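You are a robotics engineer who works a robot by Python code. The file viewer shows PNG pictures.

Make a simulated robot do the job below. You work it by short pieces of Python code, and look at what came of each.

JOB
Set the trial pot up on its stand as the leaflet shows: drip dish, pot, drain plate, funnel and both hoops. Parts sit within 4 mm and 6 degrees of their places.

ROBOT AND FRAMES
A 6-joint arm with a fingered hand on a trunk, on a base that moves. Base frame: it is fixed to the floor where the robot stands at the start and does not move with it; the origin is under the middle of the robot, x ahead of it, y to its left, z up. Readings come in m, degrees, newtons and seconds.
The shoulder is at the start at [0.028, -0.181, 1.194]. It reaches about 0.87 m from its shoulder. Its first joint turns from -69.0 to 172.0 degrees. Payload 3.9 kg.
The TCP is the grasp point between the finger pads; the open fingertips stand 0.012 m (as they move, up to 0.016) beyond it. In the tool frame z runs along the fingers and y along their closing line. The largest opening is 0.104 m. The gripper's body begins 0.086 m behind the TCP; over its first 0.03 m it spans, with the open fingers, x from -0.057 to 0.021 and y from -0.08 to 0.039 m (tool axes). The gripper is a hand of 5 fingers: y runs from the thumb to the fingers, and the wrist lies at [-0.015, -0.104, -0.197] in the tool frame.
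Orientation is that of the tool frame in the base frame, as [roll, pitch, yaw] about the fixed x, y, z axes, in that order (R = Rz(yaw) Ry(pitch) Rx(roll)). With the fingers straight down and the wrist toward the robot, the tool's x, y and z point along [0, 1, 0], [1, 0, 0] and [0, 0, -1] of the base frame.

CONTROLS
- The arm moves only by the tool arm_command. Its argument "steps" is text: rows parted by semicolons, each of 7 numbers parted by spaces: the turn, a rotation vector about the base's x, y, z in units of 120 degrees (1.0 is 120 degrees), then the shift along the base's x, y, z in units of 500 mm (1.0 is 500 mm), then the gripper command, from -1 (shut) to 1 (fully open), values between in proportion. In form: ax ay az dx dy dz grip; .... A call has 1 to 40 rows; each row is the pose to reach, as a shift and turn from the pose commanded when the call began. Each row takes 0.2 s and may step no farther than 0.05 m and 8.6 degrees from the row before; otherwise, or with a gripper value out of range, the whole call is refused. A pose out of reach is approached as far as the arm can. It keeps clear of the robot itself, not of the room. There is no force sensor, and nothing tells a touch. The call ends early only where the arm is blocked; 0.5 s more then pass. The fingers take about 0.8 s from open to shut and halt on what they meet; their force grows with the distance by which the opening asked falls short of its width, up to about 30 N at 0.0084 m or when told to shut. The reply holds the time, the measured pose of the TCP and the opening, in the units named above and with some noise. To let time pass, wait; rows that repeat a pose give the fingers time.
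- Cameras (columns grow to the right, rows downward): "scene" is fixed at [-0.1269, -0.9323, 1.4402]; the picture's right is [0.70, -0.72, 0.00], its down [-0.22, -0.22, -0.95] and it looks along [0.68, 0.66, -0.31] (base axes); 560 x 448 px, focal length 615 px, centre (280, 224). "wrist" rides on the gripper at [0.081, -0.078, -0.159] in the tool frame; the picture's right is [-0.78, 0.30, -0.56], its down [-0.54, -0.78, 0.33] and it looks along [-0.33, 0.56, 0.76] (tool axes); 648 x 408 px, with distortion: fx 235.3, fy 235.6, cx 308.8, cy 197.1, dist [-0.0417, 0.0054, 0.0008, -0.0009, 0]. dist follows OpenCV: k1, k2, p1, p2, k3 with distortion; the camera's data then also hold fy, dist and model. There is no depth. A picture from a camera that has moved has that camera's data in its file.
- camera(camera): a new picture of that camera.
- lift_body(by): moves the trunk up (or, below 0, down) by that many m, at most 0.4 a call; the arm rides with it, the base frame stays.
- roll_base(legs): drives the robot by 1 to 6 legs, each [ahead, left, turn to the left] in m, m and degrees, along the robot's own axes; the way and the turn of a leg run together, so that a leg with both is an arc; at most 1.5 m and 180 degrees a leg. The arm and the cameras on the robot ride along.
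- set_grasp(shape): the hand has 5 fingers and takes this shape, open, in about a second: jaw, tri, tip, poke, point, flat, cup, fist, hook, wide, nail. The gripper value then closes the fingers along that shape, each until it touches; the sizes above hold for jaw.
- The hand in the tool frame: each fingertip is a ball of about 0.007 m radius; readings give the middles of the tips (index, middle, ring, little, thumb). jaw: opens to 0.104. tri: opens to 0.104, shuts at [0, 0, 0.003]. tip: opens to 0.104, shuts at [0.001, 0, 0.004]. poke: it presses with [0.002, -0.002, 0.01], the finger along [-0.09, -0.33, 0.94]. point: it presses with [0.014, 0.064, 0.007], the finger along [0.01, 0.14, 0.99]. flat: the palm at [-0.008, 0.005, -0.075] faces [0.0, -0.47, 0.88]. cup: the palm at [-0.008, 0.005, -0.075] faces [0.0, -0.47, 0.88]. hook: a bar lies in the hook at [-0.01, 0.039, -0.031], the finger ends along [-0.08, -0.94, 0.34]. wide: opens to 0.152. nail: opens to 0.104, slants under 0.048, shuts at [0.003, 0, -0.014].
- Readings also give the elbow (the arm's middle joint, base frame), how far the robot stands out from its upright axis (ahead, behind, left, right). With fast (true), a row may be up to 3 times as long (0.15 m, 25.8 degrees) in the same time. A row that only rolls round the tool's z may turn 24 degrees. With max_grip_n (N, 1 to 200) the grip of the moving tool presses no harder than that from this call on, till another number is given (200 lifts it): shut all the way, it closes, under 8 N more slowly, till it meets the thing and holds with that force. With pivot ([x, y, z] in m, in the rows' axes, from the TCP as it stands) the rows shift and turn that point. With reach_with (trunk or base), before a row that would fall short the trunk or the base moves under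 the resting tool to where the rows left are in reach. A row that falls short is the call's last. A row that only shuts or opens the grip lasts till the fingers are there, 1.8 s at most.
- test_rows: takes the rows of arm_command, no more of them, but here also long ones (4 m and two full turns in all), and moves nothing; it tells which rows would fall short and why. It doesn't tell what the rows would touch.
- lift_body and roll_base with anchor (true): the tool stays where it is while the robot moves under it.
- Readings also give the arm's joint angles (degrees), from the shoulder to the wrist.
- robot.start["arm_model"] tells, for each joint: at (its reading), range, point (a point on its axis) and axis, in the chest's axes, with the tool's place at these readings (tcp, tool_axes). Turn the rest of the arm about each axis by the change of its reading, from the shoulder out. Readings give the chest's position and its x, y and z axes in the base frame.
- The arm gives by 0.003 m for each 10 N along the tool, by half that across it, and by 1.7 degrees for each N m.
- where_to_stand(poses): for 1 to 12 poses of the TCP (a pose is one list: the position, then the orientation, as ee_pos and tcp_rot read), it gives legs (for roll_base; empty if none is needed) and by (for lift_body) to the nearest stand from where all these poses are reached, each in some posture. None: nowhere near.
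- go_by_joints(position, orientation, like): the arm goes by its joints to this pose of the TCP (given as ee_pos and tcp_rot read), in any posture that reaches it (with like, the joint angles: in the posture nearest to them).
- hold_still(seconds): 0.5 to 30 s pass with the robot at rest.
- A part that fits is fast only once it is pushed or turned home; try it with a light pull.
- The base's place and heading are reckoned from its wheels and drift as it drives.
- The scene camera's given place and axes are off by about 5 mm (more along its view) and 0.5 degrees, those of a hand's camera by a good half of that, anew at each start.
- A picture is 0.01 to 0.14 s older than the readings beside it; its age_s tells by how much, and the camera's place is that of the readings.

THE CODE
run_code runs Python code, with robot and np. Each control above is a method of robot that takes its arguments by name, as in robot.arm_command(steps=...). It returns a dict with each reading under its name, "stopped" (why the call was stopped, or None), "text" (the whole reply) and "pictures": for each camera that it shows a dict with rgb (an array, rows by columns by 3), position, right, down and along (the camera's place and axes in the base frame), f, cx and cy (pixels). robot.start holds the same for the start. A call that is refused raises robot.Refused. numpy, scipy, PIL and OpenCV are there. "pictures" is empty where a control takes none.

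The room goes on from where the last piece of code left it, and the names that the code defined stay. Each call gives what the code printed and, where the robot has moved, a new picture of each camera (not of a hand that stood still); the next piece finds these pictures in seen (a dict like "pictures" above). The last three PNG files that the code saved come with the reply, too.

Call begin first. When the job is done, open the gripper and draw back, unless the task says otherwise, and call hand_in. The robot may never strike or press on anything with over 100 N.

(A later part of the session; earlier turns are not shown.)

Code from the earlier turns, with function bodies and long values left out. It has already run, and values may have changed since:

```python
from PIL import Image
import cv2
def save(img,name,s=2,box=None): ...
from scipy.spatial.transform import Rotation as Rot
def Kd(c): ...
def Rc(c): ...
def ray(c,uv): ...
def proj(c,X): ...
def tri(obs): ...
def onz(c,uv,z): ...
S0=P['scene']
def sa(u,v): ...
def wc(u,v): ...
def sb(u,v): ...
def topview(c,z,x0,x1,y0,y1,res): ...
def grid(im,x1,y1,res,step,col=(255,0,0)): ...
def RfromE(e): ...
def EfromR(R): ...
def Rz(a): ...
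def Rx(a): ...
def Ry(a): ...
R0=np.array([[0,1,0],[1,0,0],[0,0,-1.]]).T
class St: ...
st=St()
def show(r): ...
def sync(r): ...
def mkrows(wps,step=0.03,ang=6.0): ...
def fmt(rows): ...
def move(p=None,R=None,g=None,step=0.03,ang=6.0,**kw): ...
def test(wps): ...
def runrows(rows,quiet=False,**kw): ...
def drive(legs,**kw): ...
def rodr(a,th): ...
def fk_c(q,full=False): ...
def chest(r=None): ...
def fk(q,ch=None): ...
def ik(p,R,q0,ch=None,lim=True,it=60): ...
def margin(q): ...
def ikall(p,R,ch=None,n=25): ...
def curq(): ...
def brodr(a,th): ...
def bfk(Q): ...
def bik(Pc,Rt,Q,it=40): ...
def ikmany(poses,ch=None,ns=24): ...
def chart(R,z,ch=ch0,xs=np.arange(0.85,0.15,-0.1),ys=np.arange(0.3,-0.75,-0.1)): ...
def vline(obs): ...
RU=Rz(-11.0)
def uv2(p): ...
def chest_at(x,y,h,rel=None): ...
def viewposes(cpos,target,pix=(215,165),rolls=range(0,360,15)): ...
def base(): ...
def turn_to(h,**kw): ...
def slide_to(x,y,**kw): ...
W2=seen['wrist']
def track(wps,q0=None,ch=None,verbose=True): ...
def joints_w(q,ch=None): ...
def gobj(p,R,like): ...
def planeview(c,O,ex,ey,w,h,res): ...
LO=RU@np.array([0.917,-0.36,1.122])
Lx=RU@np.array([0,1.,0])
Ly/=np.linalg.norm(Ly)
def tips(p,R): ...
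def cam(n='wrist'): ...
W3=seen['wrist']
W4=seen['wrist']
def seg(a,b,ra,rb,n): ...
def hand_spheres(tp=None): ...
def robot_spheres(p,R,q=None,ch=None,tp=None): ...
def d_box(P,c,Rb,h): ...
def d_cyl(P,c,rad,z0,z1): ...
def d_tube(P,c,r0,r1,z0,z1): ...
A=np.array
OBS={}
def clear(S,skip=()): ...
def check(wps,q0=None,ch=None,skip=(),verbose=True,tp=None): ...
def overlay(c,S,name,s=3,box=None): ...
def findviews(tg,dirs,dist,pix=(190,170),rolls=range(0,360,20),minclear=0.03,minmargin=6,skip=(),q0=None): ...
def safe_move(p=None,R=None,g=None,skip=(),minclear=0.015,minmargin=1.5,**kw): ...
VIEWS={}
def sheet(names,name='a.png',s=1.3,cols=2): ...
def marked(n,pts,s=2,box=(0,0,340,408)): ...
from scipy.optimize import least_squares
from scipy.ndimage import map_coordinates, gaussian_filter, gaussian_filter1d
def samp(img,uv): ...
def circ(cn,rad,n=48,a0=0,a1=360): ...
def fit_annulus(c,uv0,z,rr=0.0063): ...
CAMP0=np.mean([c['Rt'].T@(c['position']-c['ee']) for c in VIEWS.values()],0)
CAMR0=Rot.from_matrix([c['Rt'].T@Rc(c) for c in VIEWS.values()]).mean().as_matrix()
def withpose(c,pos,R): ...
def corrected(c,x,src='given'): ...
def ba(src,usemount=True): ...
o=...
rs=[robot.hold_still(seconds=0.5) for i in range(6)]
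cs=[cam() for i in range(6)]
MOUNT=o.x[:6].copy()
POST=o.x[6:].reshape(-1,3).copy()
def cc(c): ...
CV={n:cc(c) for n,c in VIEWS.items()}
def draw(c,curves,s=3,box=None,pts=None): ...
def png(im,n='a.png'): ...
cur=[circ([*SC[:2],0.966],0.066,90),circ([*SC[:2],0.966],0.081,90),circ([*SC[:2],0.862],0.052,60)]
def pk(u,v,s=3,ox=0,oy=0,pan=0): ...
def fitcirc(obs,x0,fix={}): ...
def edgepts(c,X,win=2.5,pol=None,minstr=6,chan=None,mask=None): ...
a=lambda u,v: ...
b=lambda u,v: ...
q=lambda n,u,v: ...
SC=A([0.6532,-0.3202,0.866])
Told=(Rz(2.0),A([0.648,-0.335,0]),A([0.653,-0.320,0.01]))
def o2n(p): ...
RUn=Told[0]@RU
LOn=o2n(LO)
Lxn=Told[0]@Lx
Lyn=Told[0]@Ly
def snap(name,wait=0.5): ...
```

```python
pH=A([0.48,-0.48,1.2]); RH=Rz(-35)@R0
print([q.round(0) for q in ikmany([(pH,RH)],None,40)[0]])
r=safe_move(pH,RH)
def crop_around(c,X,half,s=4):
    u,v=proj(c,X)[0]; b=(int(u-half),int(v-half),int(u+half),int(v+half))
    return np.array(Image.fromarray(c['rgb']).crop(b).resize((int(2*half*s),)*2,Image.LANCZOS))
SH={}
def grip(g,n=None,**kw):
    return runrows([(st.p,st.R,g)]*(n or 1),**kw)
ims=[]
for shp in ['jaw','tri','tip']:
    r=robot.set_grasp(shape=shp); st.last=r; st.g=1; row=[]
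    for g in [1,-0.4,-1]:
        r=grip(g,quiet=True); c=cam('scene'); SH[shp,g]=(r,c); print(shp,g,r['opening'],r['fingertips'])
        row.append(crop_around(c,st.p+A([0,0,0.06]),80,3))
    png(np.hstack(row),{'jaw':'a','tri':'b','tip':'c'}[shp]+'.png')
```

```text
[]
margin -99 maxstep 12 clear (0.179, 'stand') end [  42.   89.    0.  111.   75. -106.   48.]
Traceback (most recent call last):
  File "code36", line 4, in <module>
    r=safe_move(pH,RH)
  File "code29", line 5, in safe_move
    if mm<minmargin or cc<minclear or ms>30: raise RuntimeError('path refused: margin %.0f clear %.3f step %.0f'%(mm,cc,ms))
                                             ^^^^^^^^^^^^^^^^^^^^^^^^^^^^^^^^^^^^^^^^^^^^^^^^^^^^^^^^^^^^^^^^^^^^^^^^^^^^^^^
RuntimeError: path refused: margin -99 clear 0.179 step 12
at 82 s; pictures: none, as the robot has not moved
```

```python
def crop_around(c,X,half,s=4):
    u,v=proj(c,X)[0]; b=(int(u-half),int(v-half),int(u+half),int(v+half))
    return np.array(Image.fromarray(c['rgb']).crop(b).resize((int(2*half*s),)*2,Image.LANCZOS))
def grip(g,n=None,**kw):
    return runrows([(st.p,st.R,g)]*(n or 1),**kw)
RH=Rz(-35)@R0
for pH in [[0.52,-0.42,1.18],[0.55,-0.42,1.18],[0.58,-0.42,1.18],[0.6,-0.4,1.18]]:
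    mm,c_,q,ms=check([(A(pH),RH,1)])
    if mm>4 and ms<20: break
r=safe_move(pH,RH)
SH={}
for shp in ['jaw','tri','tip']:
    r=robot.set_grasp(shape=shp); st.last=r; st.g=1; row=[]
    for g in [1,-0.4,-1]:
        r=grip(g,quiet=True); c=cam('scene'); SH[shp,g]=(r,c); print(shp,g,r['opening'],r['fingertips'])
        row.append(crop_around(c,st.p+A([0,0,0.06]),80,3))
    png(np.hstack(row),{'jaw':'a','tri':'b','tip':'c'}[shp]+'.png')
```

```text
margin 15 maxstep 8 clear (0.176, 'stand') end [ 33.  91.   0. 117.  71. -97.  56.]
margin 15 maxstep 8 clear (0.176, 'stand') end [ 33.  91.   0. 117.  71. -97.  56.]
t 84.6 pos [0.5195, -0.4185, 1.1799] rot [-179.8, 0.1, 55.0] open 0.1039 J [32.2, 92.8, 0.0, 118.2, 72.8, -95.7, 57.4] base [0.1102, 0.0775, 0.1] stopped None
jaw 1 0.1039 [[0.0058, 0.0578, 0.003], [-0.0109, 0.0589, 0.0039], [-0.0286, 0.0592, 0.0], [-0.0429, 0.0566, -0.0187], [0.0, -0.0584, 0.0015]]
jaw -0.4 0.0304 [[0.0059, 0.0229, 0.0039], [-0.0109, 0.0221, 0.004], [-0.0271, 0.0224, -0.0007], [-0.0429, 0.025, -0.0121], [-0.0004, -0.0234, 0.0033]]
jaw -1 0.0002 [[0.006, 0.0041, 0.0033], [-0.0097, 0.0032, 0.0031], [-0.0273, 0.0033, 0.0], [-0.0417, 0.0048, -0.0118], [-0.0013, 0.0011, 0.0013]]
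tri 1 0.103 [[0.0088, 0.0573, 0.0043], [-0.0087, 0.0593, 0.0039], [-0.0253, -0.0066, -0.0536], [-0.0357, -0.0088, -0.0607], [-0.0005, -0.0595, 0.0019]]
tri -0.4 0.0309 [[0.0085, 0.0214, 0.0045], [-0.0091, 0.0212, 0.0046], [-0.0251, -0.0066, -0.0547], [-0.036, -0.0074, -0.0626], [-0.0004, -0.0247, 0.0032]]
tri -1 0.0 [[0.0078, 0.004, 0.0041], [-0.0101, 0.0011, 0.0019], [-0.0245, -0.0074, -0.0596], [-0.0364, -0.0072, -0.0663], [0.0002, 0.0012, 0.0007]]
tip 1 0.0994 [[0.0014, 0.0578, 0.0018], [-0.0092, -0.0037, -0.0472], [-0.0253, -0.0078, -0.0546], [-0.0355, -0.0074, -0.0619], [0.0, -0.0586, 0.0018]]
tip -0.4 0.0311 [[0.0002, 0.0221, 0.0045], [-0.0092, -0.0037, -0.0472], [-0.0253, -0.0078, -0.0546], [-0.0374, -0.0075, -0.0618], [0.0001, -0.0251, 0.0035]]
tip -1 0.0 [[0.0022, 0.0023, 0.0041], [-0.0088, -0.0027, -0.0515], [-0.0241, -0.0066, -0.0585], [-0.0359, -0.0082, -0.0649], [-0.0027, -0.0034, 0.0016]]
at 102 s; pictures: scene, wrist, a.png, b.png, c.png
```

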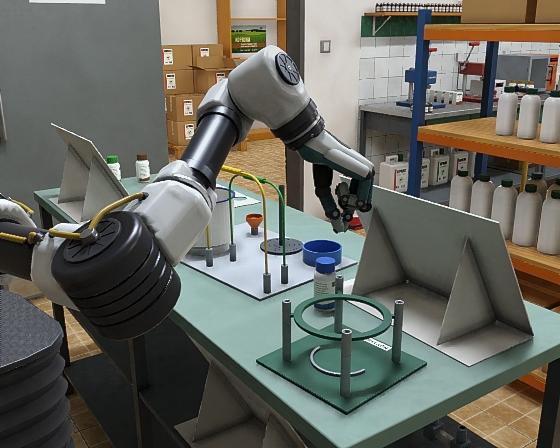

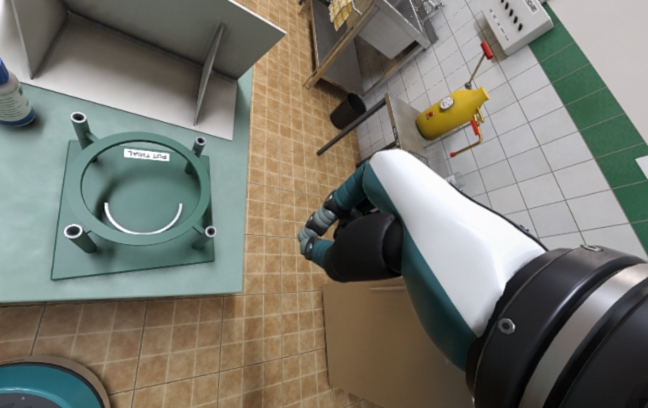

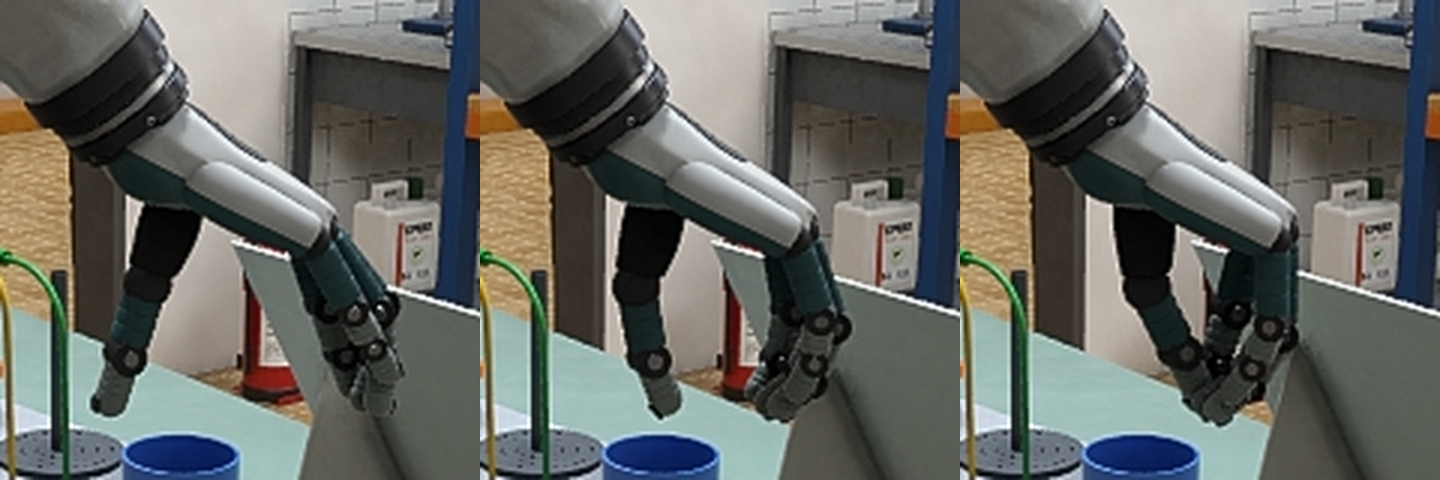

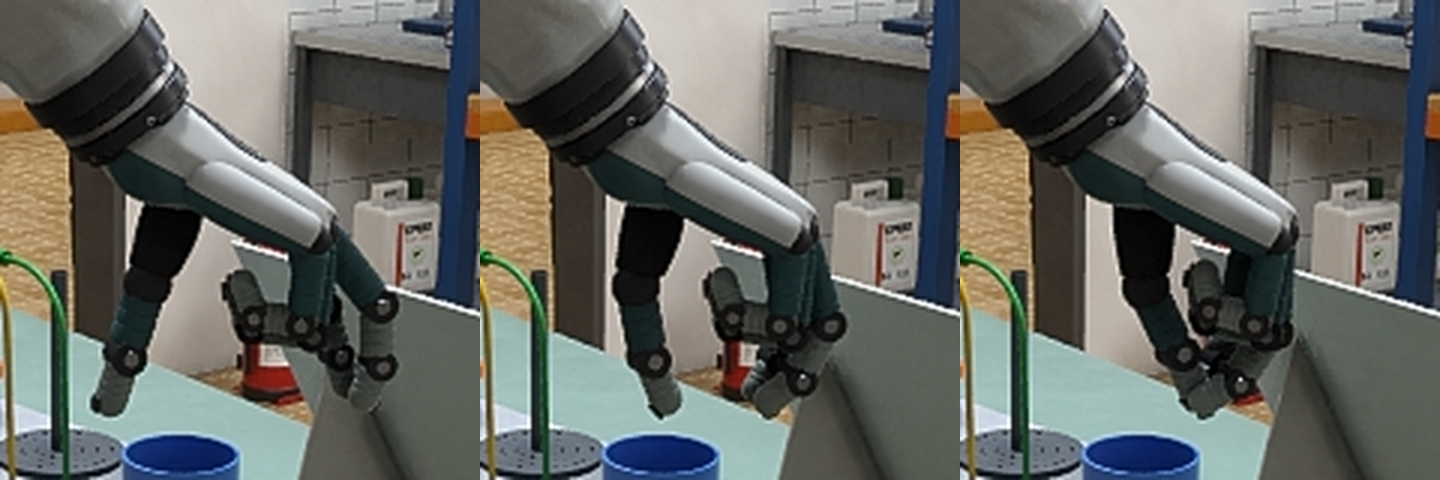

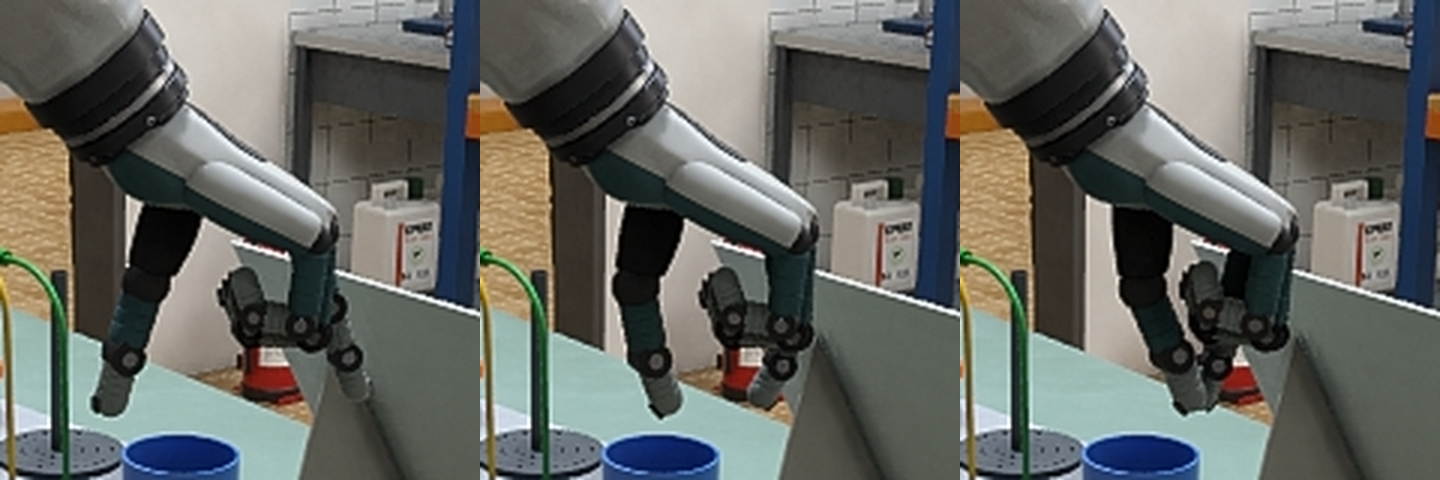

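```python
r=robot.set_grasp(shape='tri'); st.last=r; st.g=1
def travel_pose(rel=(0.46,-0.42,1.26)):
    b=base(); Hh=Rz(b[2]); return np.r_[b[:2],0]+Hh@A(rel),Hh@R0
p,R=travel_pose()
r=safe_move(p,R)
c=snap('A_top')
png(draw(c,[circ([*SC[:2],0.96],0.073),POST],2.5))
```

```text
margin 6 maxstep 10 clear (0.19, 'stand') end [  7. 141.   0. 100. 136. -49.   9.]
t 104.6 pos [0.5724, -0.3417, 1.2608] rot [179.9, 0.2, 90.1] open 0.1041 J [7.6, 141.8, 0.0, 100.4, 135.9, -48.7, 9.0] base [0.1102, 0.0776, 0.1] stopped None
at 105 s; pictures: scene, wrist, a.png
```

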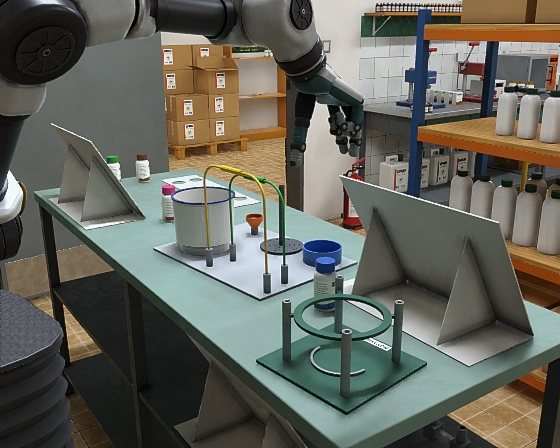

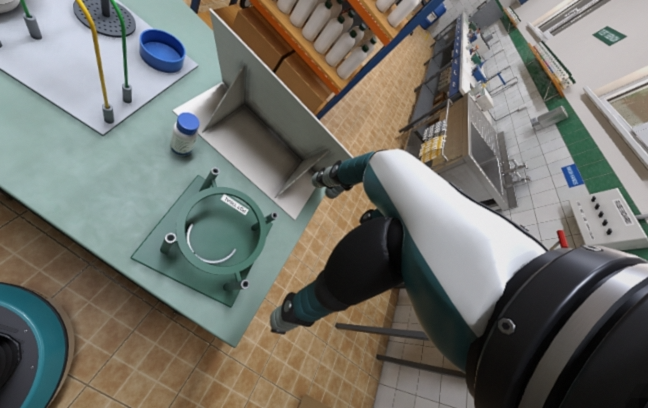

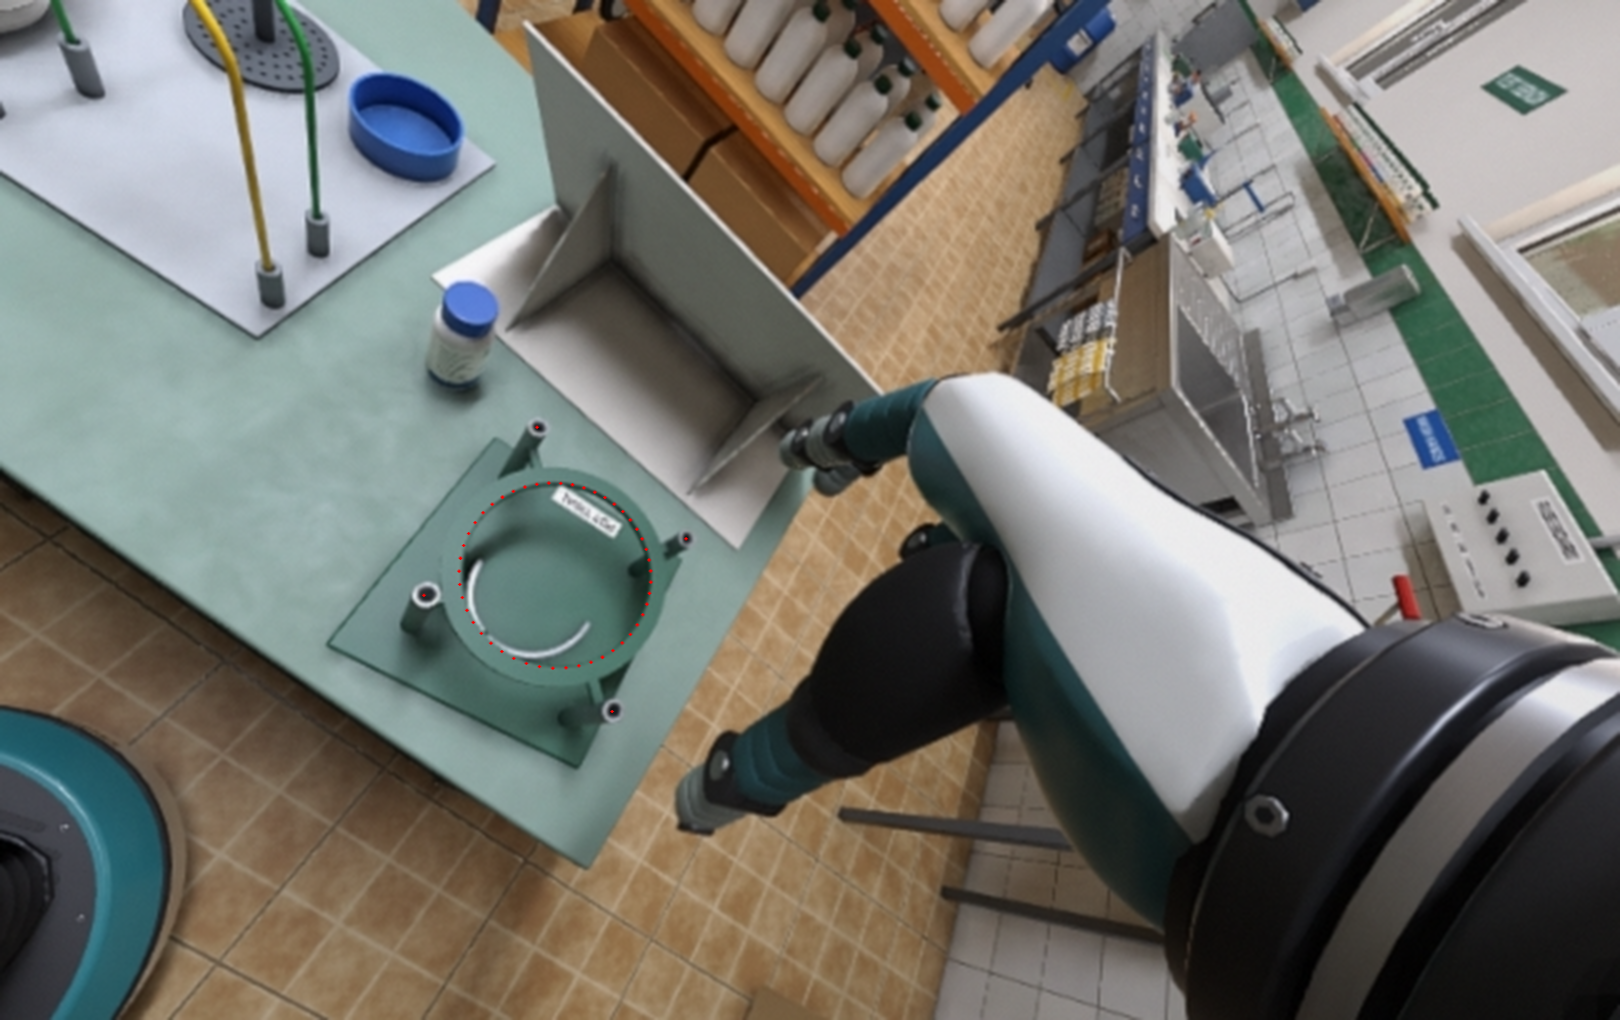

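```python
Sc=seen['scene']
save(Sc['rgb'],'a.png',6,(245,275,445,425))
save(Sc['rgb'],'b.png',6,(145,155,375,305))
```

```text
at 105 s; pictures: a.png, b.png
```

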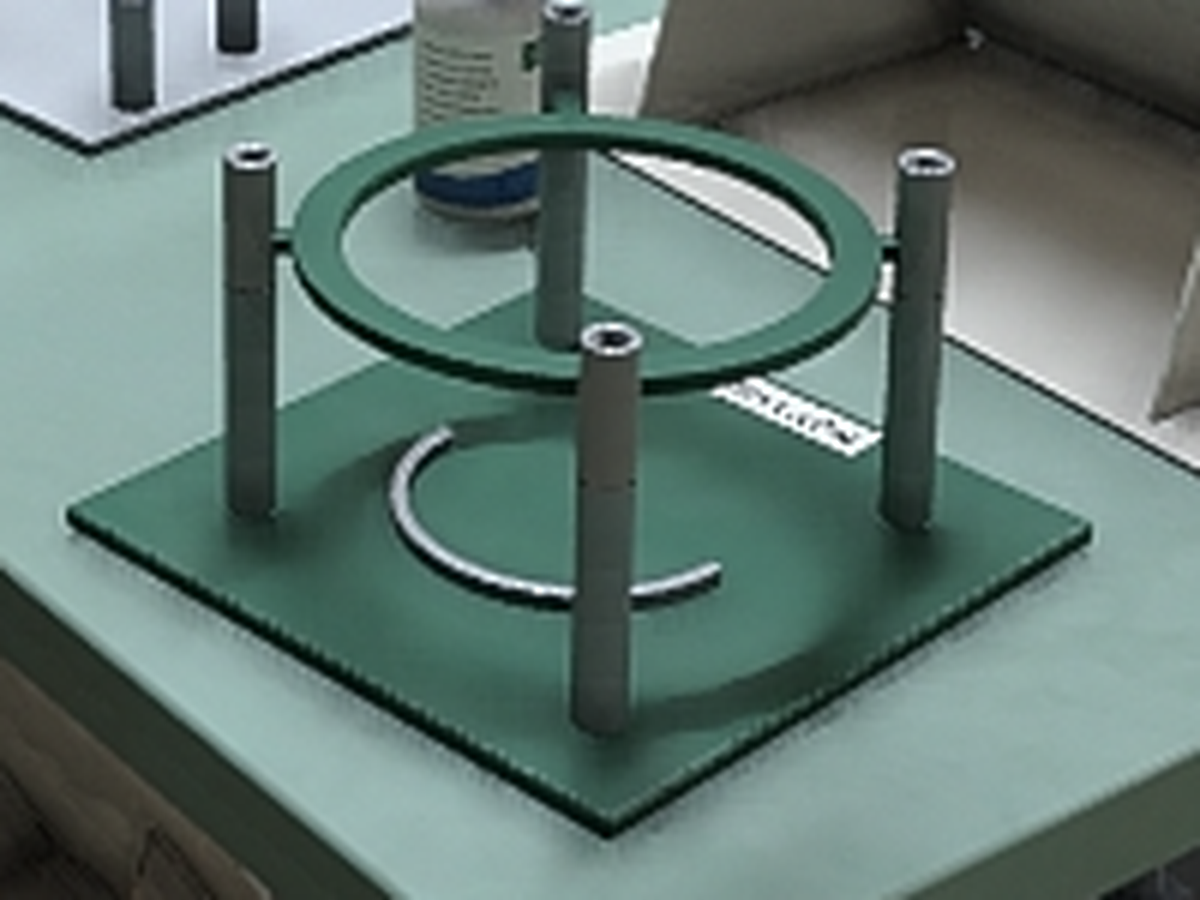

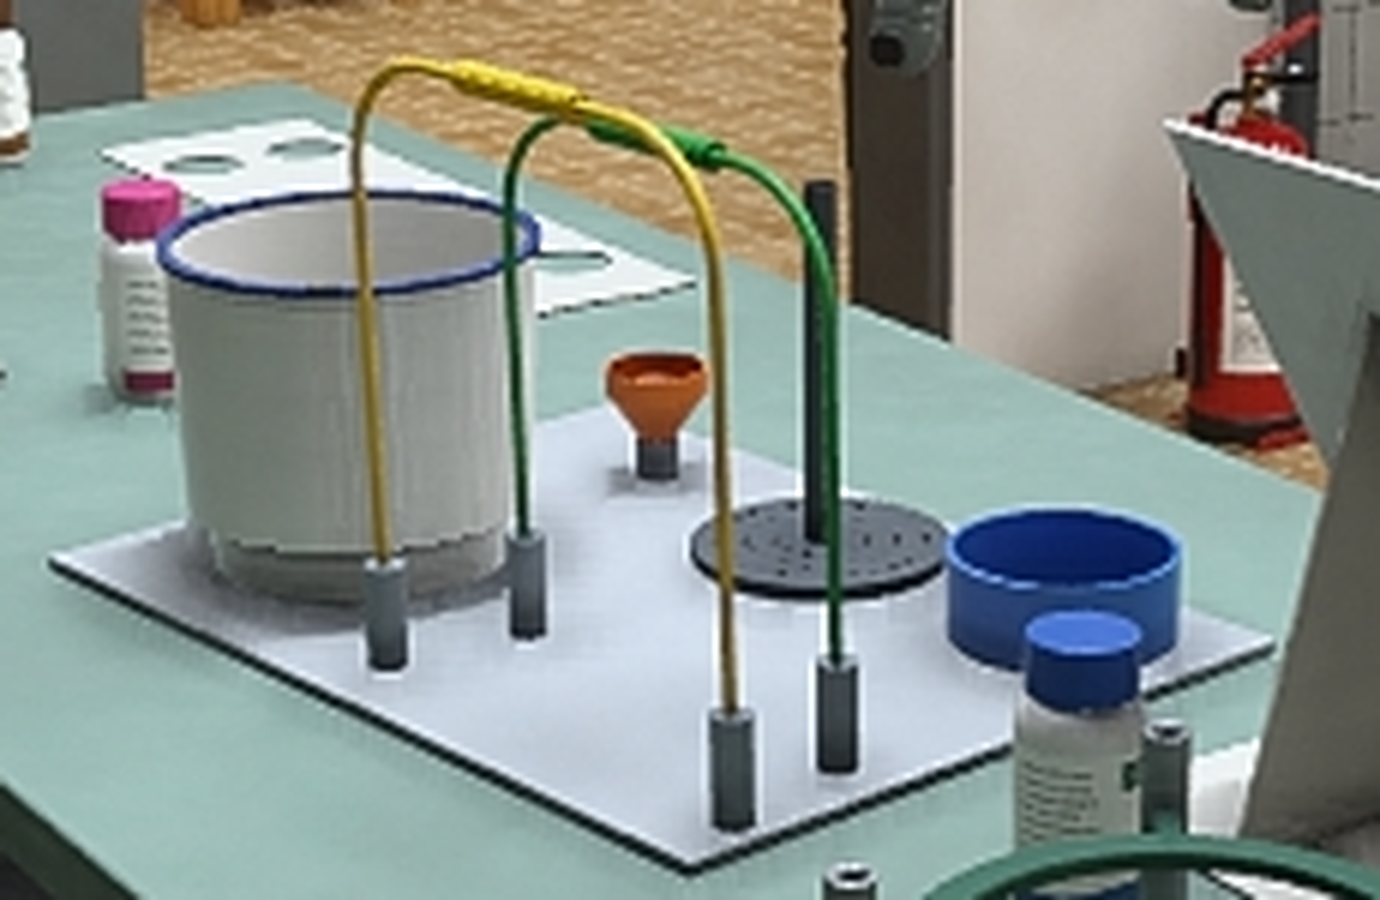

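```python
sa=lambda u,v:pk(u,v,6,245,275); sb=lambda u,v:pk(u,v,6,145,155); wa=lambda u,v:pk(u,v,2.5)
known=[(POST[0],sa(611,339)),(POST[1],sa(927,162)),(POST[2],sa(567,12)),(POST[3],sa(251,156)),
 (A([0.5397,-0.425,0.866]),sa(611,820)),(A([0.8047,-0.4892,0.864]),pk(1175,912,2.5))]
pairs=[(wa(258,334),sb(690,863),0.866),(wa(494,163),sb(1277,637),0.866),(wa(269,268),sb(732,712),None),(wa(317,216),sb(837,660),None),(wa(527,22),sb(1166,121),None),(wa(329,643),sa(66,510),0.866),(wa(470,302),sb(1083,632),None),(wa(76,44),sb(527,535),None)]
S0b=dict(S0); cA=CV['A_top']
def scn(x): return withpose(S0,S0['position']+x[:3],Rot.from_rotvec(x[3:6]).as_matrix()@Rc(S0))
def res(x):
    c=scn(x); out=[proj(c,X)[0]-uv for X,uv in known]
    for w,s,z in pairs:
        X,e=tri([(cA,w),(c,s)]); out+= [(proj(c,X)[0]-s)*0.7,(proj(cA,X)[0]-w)*0.7]
        if z: out.append([(X[2]-z)/0.003])
    return np.r_[np.concatenate(out),x[0]/0.1,x[1]/0.1,x[2]/0.015,x[3]/0.02,x[4]/0.02,x[5]/0.1]
o=least_squares(res,np.zeros(6),x_scale=0.001); print(o.x[:3].round(4),np.degrees(o.x[3:]).round(2),o.fun.round(1))
SCN=scn(o.x)
def scene():
    c=cam('scene'); d=dict(SCN); d['rgb']=c['rgb']; return d
for w,s,z in pairs: print(tri([(cA,w),(SCN,s)])[0].round(4))
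ZT=0.866
for n,uv in dict(trayL=(48,560),ys1=(733,822),ys2=(387,663),gs1=(838,765),gs2=(528,632),fun=(657,474)).items(): print(n,onz(SCN,sb(*uv),ZT).round(4))
s=lambda u,v:(SCN,sb(u,v)); w=lambda u,v:(cA,wa(u,v))
print('dish',fitcirc([s(945,547),s(1063,507),s(1184,550),s(1063,590),w(349,100),w(385,72),w(464,130),w(420,155)],[1.0,0.05,0.905,0.05]))
print('plate',fitcirc([s(690,545),s(820,496),s(820,586),w(183,22),w(340,68),w(280,86)],[1.0,0.2,0.875,0.065]))
```

```text
[ 0.0104 -0.0037  0.0057] [0.48 0.19 0.51] [ 0.2 -0.4  0.1 -0.5 -0.1 -0.7 -0.5 -0.3  0.4  1.2 -1.2  0.   0.2 -0.
 -0.2  0.   0.1 -0.3  0.1  0.3 -0.1  0.4  0.  -0.  -0.1  0.   0.1 -0.
 -0.1  0.   0.4 -0.3 -0.6  0.2  0.5 -0.  -0.6  0.2  0.4 -0.   0.   0.
 -0.   0.   0.  -0.  -0.   0.1 -0.   0.4  0.4  0.2  0.1]
[ 0.7348 -0.0204  0.8662]
[ 1.0611 -0.0374  0.8672]
[ 0.7665 -0.0105  0.9141]
[8.337e-01 1.000e-04 9.127e-01]
[ 0.9236 -0.0858  1.1262]
[ 0.5492 -0.2074  0.8671]
[ 0.8076 -0.1466  0.9712]
[0.8419 0.193  0.9141]
trayL [0.7559 0.4286 0.866 ]
ys1 [ 0.7712 -0.0049  0.866 ]
ys2 [0.783  0.2176 0.866 ]
gs1 [0.8375 0.0042 0.866 ]
gs2 [0.8478 0.2015 0.866 ]
fun [1.0295 0.3154 0.866 ]
dish (array([1.00156831, 0.02994888, 0.90732742, 0.05068375]), np.float64(0.13271082869728618))
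plate (array([1.00194492, 0.17441739, 0.87473563, 0.0610001 ]), np.float64(0.09897240646371368))
at 105 s; pictures: none, as the robot has not moved
```

```python
im=grid(topview(W3,0,0.5,3,-1.5,2,0.004),3,2,0.004,0.5); png(im,'a.png')
im=grid(topview(W4,0,0.5,3.5,-1.5,2,0.004),3.5,2,0.004,0.5); png(im,'b.png')
print(RU.T@tri([(S0,pk(1058,26,2.5)),(W2,pk(1335,85,2.5))])[0], RU.T@tri([(S0,pk(1047,318,2.5)),(W2,pk(1112,240,2.5))])[0])
# world (frame A) obstacles; ODO maps world -> present odometry frame
WO={}
LOw=A([0.834,-0.518,1.126]); Lxw=Rz(-11.5)@A([0,1.,0]); Lyw=Rz(-11.5)@A([0.15,0,-0.262]); Lyw/=np.linalg.norm(Lyw)
WO['bench']=lambda P:d_box(P,RU@A([0.88,0.52,0.43]),RU,A([0.33,0.9,0.432]))
WO['easel']=lambda P:d_box(P,LOw+Lxw*0.228+Lyw*0.15,np.stack([Lxw,Lyw,np.cross(Lxw,Lyw)],1),A([0.215,0.155,0.004]))
WO['easelback']=lambda P:d_box(P,RU@A([0.96,-0.12,0.96]),RU,A([0.07,0.14,0.1]))
WO['easel2']=lambda P:d_box(P,RU@A([0.66,1.04,1.0]),RU,A([0.11,0.23,0.14]))
WO['bottle']=lambda P:d_cyl(P,A([0.808,-0.147]),0.025,0.85,0.975)
WO['pink']=lambda P:d_cyl(P,A([0.935,0.6]),0.03,0.85,0.975)
WO['stand']=lambda P:d_cyl(P,SC,0.12,0.85,0.987)
WO['yellow']=lambda P:d_box(P,A([0.774,0.102,0.99]),Rz(-3),A([0.008,0.118,0.13]))
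WO['green']=lambda P:d_box(P,A([0.839,0.098,0.98]),Rz(-3),A([0.008,0.105,0.115]))
WO['pot']=lambda P:d_cyl(P,A([0.85,0.325]),0.085,0.85,1.02)
WO['tube']=lambda P:d_cyl(P,A([1.002,0.174]),0.01,0.85,1.04)
WO['plate']=lambda P:d_cyl(P,A([1.002,0.174]),0.065,0.85,0.876)
WO['funnel']=lambda P:d_cyl(P,A([1.032,0.318]),0.025,0.85,0.93)
WO['rack']=lambda P:d_box(P,RU@A([2.3,0.3,1.0]),RU,A([0.3,0.9,1.0]))
ODO=[np.eye(3),np.zeros(3)]
def w2o(p): return A(p,float)@ODO[0].T+ODO[1]
def o2w(p): return (A(p,float)-ODO[1])@ODO[0]
def clear(S,skip=()):
    Pw=o2w(S[:,:3])
    return sorted([(round(float((f(Pw)-S[:,3]).min()),3),k) for k,f in WO.items() if k not in skip])
```

```text
[1.32077183 0.23872911 1.4650849 ] [1.77148597 0.62040508 1.08287271]
at 105 s; pictures: a.png, b.png
```

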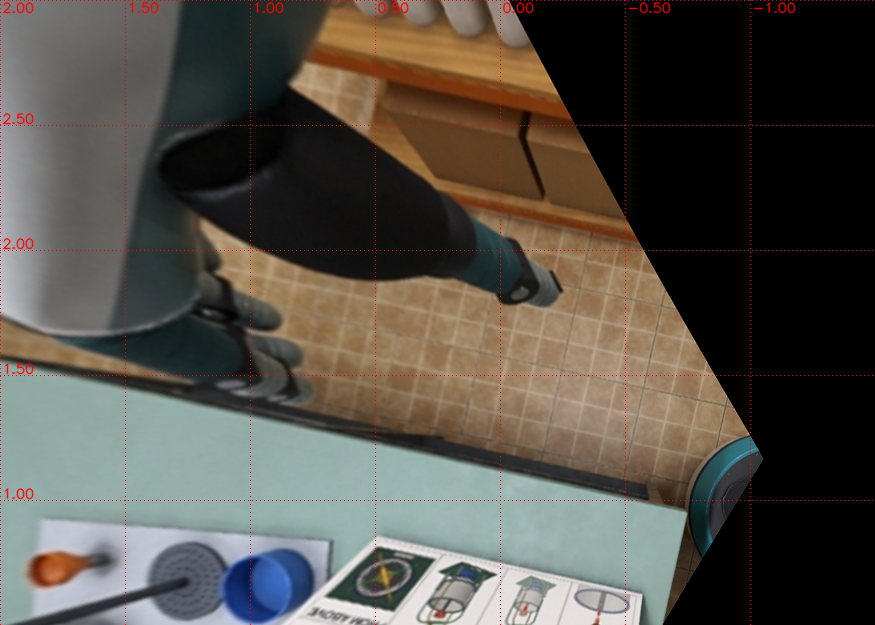

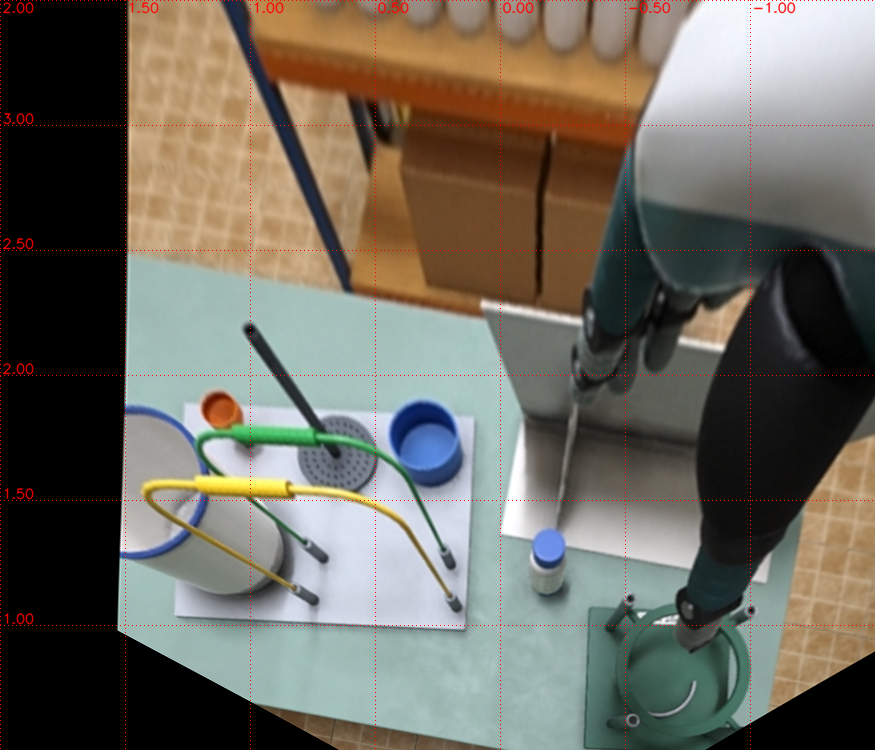

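```python
def slide_uv(u,v):
    b=w2o(RU@A([u,v,0])); r=slide_to(b[0],b[1]); assert not r['stopped'],r['text']; return r
def head_w(h):
    r=turn_to(h+np.degrees(np.arctan2(ODO[0][1,0],ODO[0][0,0]))); assert not r['stopped'],r['text']; return r
head_w(100); slide_uv(0.1,-0.79); slide_uv(1.2,-0.79); head_w(169)
c=snap('B0')
lm=np.vstack([POST,[[0.7348,-0.0204,0.866],[1.0611,-0.0374,0.866],[0.9236,-0.0858,1.126],[0.475,-0.469,0.862]]])
png(draw(c,[w2o(lm)],2.5))
```

```text
t 109.6 pos [0.4589, 0.5948, 1.2601] rot [179.9, 0.2, -171.8] open 0.1041 J [7.4, 142.0, 0.0, 100.3, 136.1, -48.7, 9.0] base [0.1116, 0.0795, 98.4] stopped None
t 114.7 pos [0.2962, -0.2621, 1.2595] rot [179.8, 0.2, -171.1] open 0.1041 J [7.5, 142.0, 0.0, 100.3, 136.1, -48.7, 9.0] base [-0.0445, -0.7829, 99.3] stopped None
t 123.5 pos [1.3481, -0.4699, 1.2604] rot [180.0, 0.2, -170.7] open 0.1041 J [7.5, 141.9, 0.0, 100.3, 136.1, -48.7, 9.0] base [1.0056, -0.9895, 100.0] stopped None
t 126.8 pos [0.6481, -0.4837, 1.2587] rot [179.9, 0.2, -102.6] open 0.1041 J [7.4, 142.0, 0.0, 100.3, 136.1, -48.7, 9.0] base [1.0098, -0.9921, 167.9] stopped None
at 127 s; pictures: scene, wrist, a.png
```

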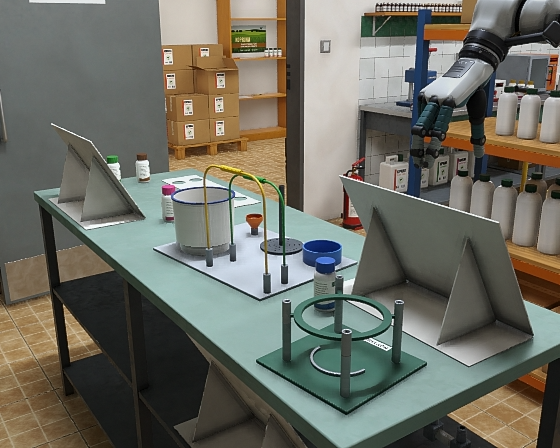

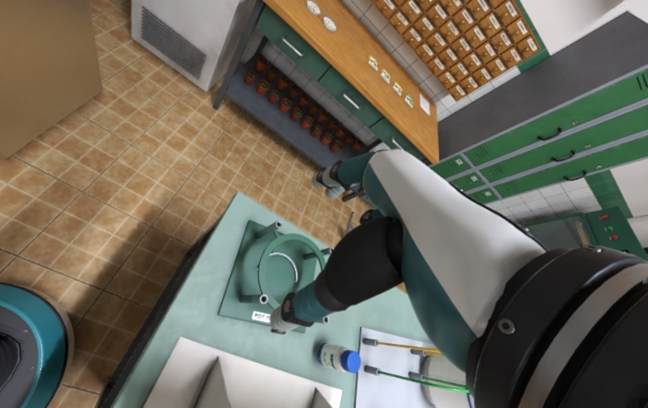

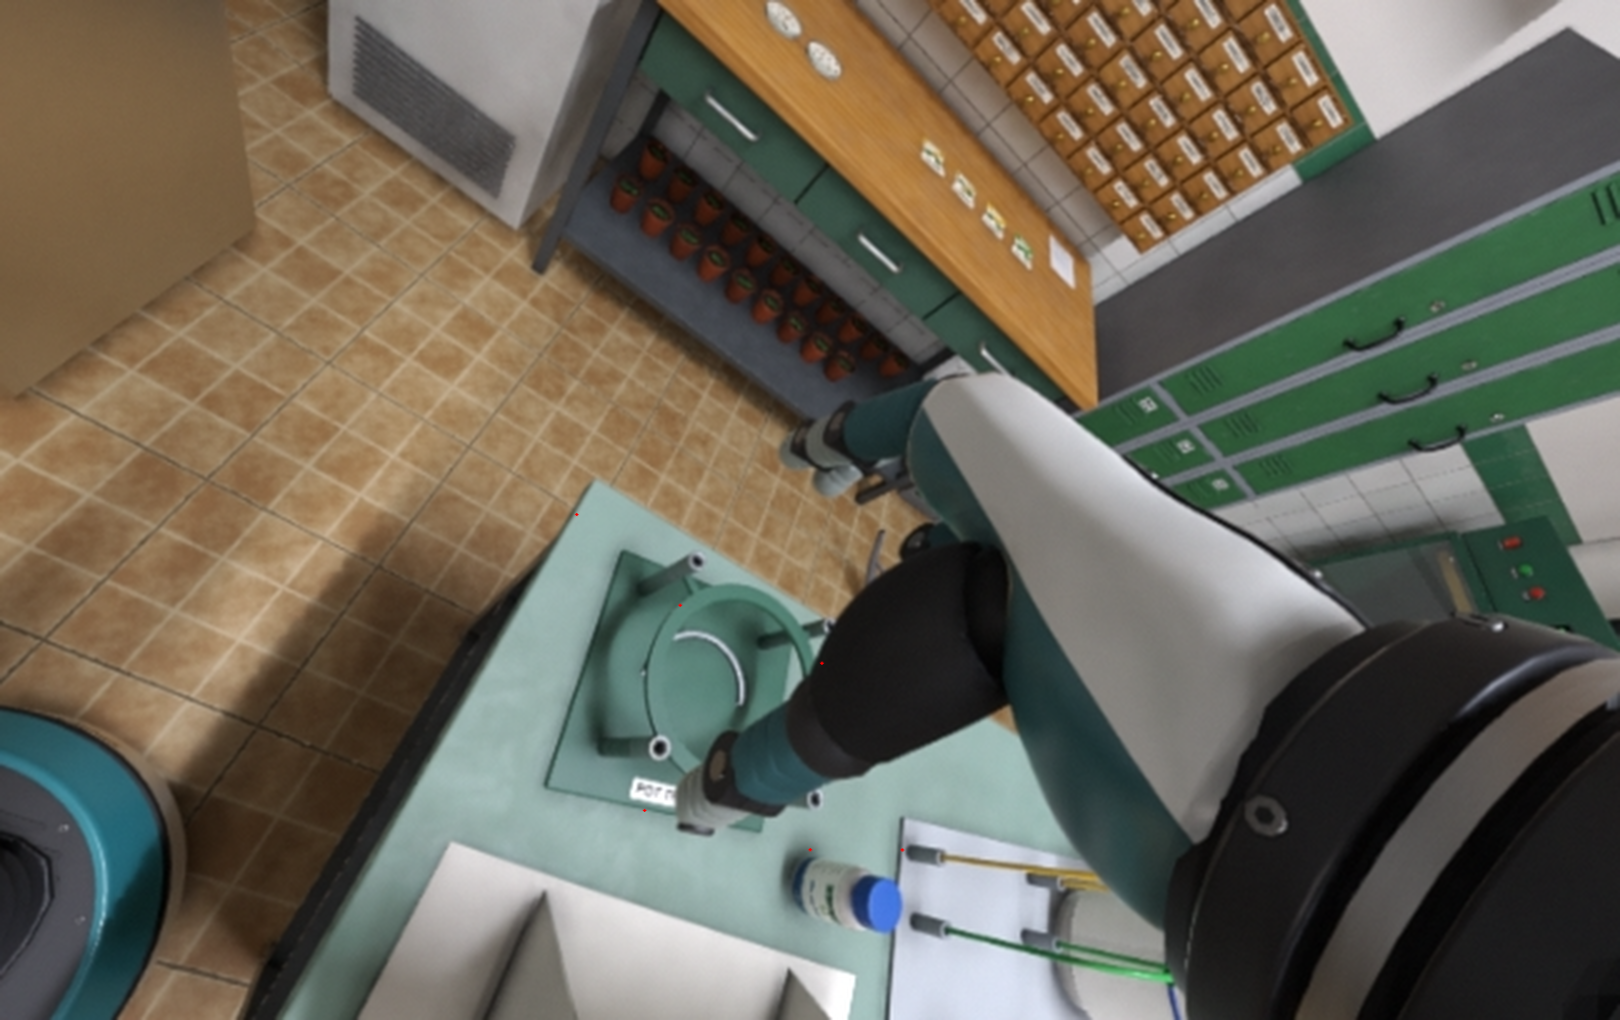

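```python
def localise(obs,setit=True):
    def T(x): return Rz(np.degrees(x[2])),A([x[0],x[1],x[3]])
    def res(x):
        R,t=T(x); return np.r_[np.concatenate([proj(c,R@A(X)+t)[0]-uv for c,X,uv in obs]),x[3]/0.002]
    th=np.arctan2(ODO[0][1,0],ODO[0][0,0])
    o=least_squares(res,[ODO[1][0],ODO[1][1],th,0],x_scale=0.001,loss='soft_l1')
    if setit: ODO[0],ODO[1]=T(o.x)
    print('odo',o.x[[0,1,3]].round(4),np.degrees(o.x[2]).round(2),'res',o.fun.round(1)); return o.x
TRN=A([0.7348,-0.0204,0.866]);TRR=A([1.0611,-0.0374,0.866]);EAC=A([0.8047,-0.4892,0.864]);BC=A([0.4752,-0.4694,0.862])
localise([(c,POST[0],wa(696,562)),(c,POST[1],wa(659,747)),(c,POST[2],wa(815,799)),(c,TRN,wa(903,818)),(c,EAC,wa(451,843)),(c,BC,wa(594,480))])
print('base world',RU.T@o2w(np.r_[base()[:2],0]))
slide_uv(1.57,-0.77); slide_uv(1.57,-0.15)
c=snap('B1')
png(draw(c,[w2o(lm),w2o(circ([1.0016,0.03,0.907],0.051))],2.5))
```

```text
odo [-0.0306  0.0201 -0.0003] -1.44 res [-0.5 -0.8 -0.3  0.4  0.1 -0.2  0.2  0.3  0.3  0.1  0.3 -0.  -0.1]
base world [ 1.23422598e+00 -7.64231253e-01  2.76209154e-04]
t 129.9 pos [0.9715, -0.5614, 1.2606] rot [179.8, 0.2, -102.3] open 0.1041 J [7.5, 142.0, 0.0, 100.3, 136.1, -48.7, 9.1] base [1.3317, -1.071, 168.0] stopped None
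t 134.4 pos [1.104, 0.0304, 1.2607] rot [179.9, 0.2, -102.1] open 0.1041 J [7.5, 142.3, 0.0, 100.4, 136.2, -48.5, 9.1] base [1.4671, -0.4752, 168.4] stopped None
at 135 s; pictures: scene, wrist, a.png
```

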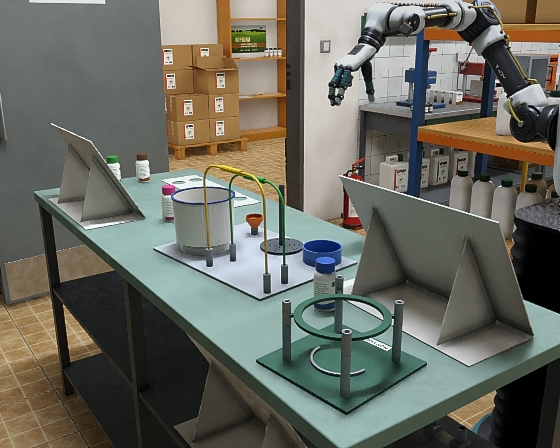

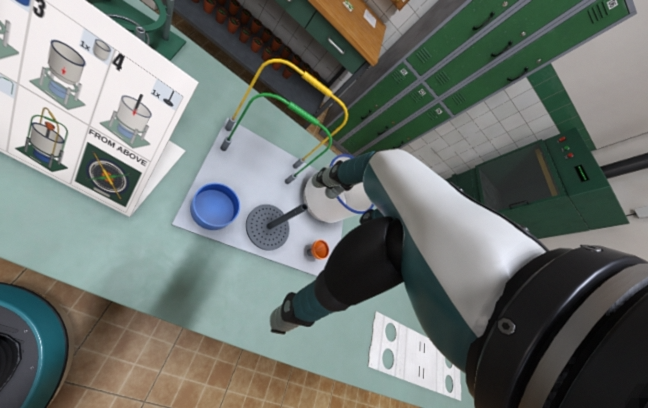

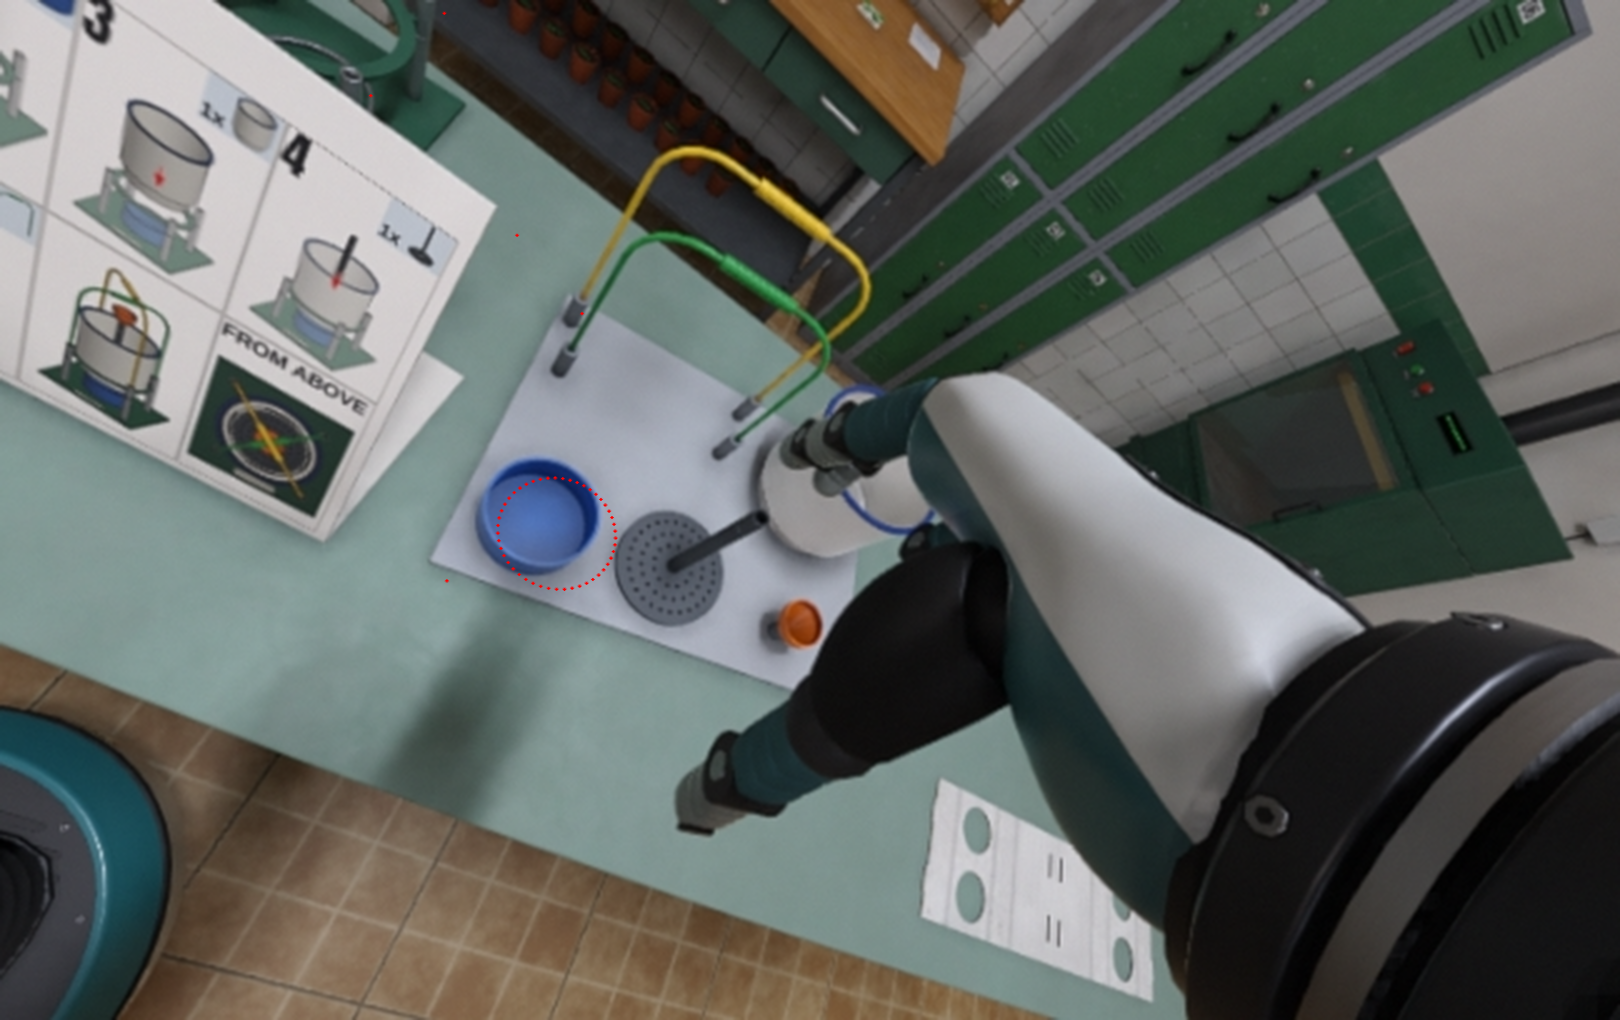

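```python
EAT=A([0.9236,-0.0858,1.126]);YS1=A([0.7665,-0.0105,0.914]);GS1=A([0.8337,0.0001,0.913]);GS2=A([0.8419,0.193,0.914])
localise([(c,TRR,wa(430,561)),(c,EAT,wa(495,207)),(c,POST[2],wa(350,75)),(c,YS1,wa(578,298)),(c,GS1,wa(568,349)),(c,GS2,wa(733,441))])
print('base world',RU.T@o2w(np.r_[base()[:2],0]))
Hb=Rz(base()[2]); RB=Hb@R0
DISH=w2o([1.0016,0.03,0.907])
pg=DISH-Hb@A([0.05,0,0.008])
for dz in [0.3,0.2,0.1,0.05,0]:
    so=ikmany([(pg+A([0,0,dz]),RB)],None,40)[0]; print(dz,[q.round(0) for q in so],clear(robot_spheres(pg+A([0,0,dz]),RB,so[0]))[:3])
check([(pg+A([0,0,0.2]),RB,1),(pg+A([0,0,0.05]),RB,1)])
```

```text
odo [-0.0422 -0.0042 -0.001 ] -1.06 res [-0.2  0.4 -1.4 -0.1 -0.  -0.   1.2 -0.4  1.   0.7  0.6 -1.3 -0.5]
base world [ 1.57440298e+00 -1.45364526e-01  1.04877403e-03]
0.3 [array([-14., 140.,   0.,  81., -33.,  43., 171.])] [(0.134, 'easel'), (0.171, 'green'), (0.19, 'tube')]
0.2 [array([-18., 146.,   0., 107., 119., -19.,  30.])] [(0.112, 'easel'), (0.127, 'tube'), (0.14, 'green')]
0.1 [array([-29., 133.,   0., 111.,  66., -16.,  70.]), array([  39.,   31.,    0.,  106.,   32., -102.,    8.])] [(0.097, 'tube'), (0.105, 'easel'), (0.125, 'bench')]
0.05 [array([ 33.,  31.,   0., 105.,  30., -95.,   8.]), array([-37., 131.,   0., 107.,  44., -13.,  89.])] [(0.075, 'bench'), (0.088, 'tube'), (0.089, 'plate')]
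0 [array([ 28.,  29.,   0., 103.,  28., -88.,   6.]), array([-47., 131.,   0., 100.,  13.,  -8., 118.]), array([-47., 133.,   0.,  89., -36.,   2., 169.])] [(0.025, 'bench'), (0.063, 'plate'), (0.088, 'tube')]
margin 1 maxstep 9 clear (0.075, 'bench') end [-37. 131.   0. 107.  44. -13.  89.]
at 135 s; pictures: none, as the robot has not moved
```

```python
for yaw in [-30,-15,0,15,30,45]:
    Hy=Rz(base()[2]+yaw); pg=DISH-Hy@A([0.05,0,0.008]); print('yaw',yaw)
    check([(pg+A([0,0,0.15]),Hy@R0,1),(pg,Hy@R0,1)],skip=('bench',))
def listviews(tg,dirs,dist,**kw):
    V=findviews(tg,dirs,dist,**kw); V=[v for v in V if v['dq']<100]
    for i,v in enumerate(V): print(i,v['az'],v['el'],v['ro'],v['q'].round(0).astype(int),v['cl'],v['R'][:,2].round(2))
    return V
print('dish'); VD=listviews(DISH,[(168,80),(168,55),(130,55),(200,50)],0.22,rolls=range(0,360,30))
FUN=w2o([1.032,0.318,0.92])
print('funnel'); VF=listviews(FUN,[(168,70),(168,40),(130,35),(200,35)],0.22,rolls=range(0,360,30))
```

```text
yaw -30
margin -4 maxstep 6 clear (0.035, 'easelback') end [-48. 146.   0. 109.  37. -30. 136.]
yaw -15
margin 5 maxstep 6 clear (0.062, 'plate') end [-47. 137.   0. 106.  25. -21. 125.]
yaw 0
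margin 6 maxstep 11 clear (0.063, 'plate') end [-47. 131.   0. 100.  13.  -8. 118.]
yaw 15
margin -45 maxstep 7 clear (0.065, 'plate') end [-49. 147.   0.  83. 209. -14. -74.]
yaw 30
margin -46 maxstep 6 clear (0.067, 'tube') end [-53. 146.   0.  73. 210. -30. -86.]
yaw 45
margin -46 maxstep 7 clear (0.051, 'tube') end [-60. 147.   0.  59. 210. -48. -96.]
dish
funnel
at 135 s; pictures: none, as the robot has not moved
```

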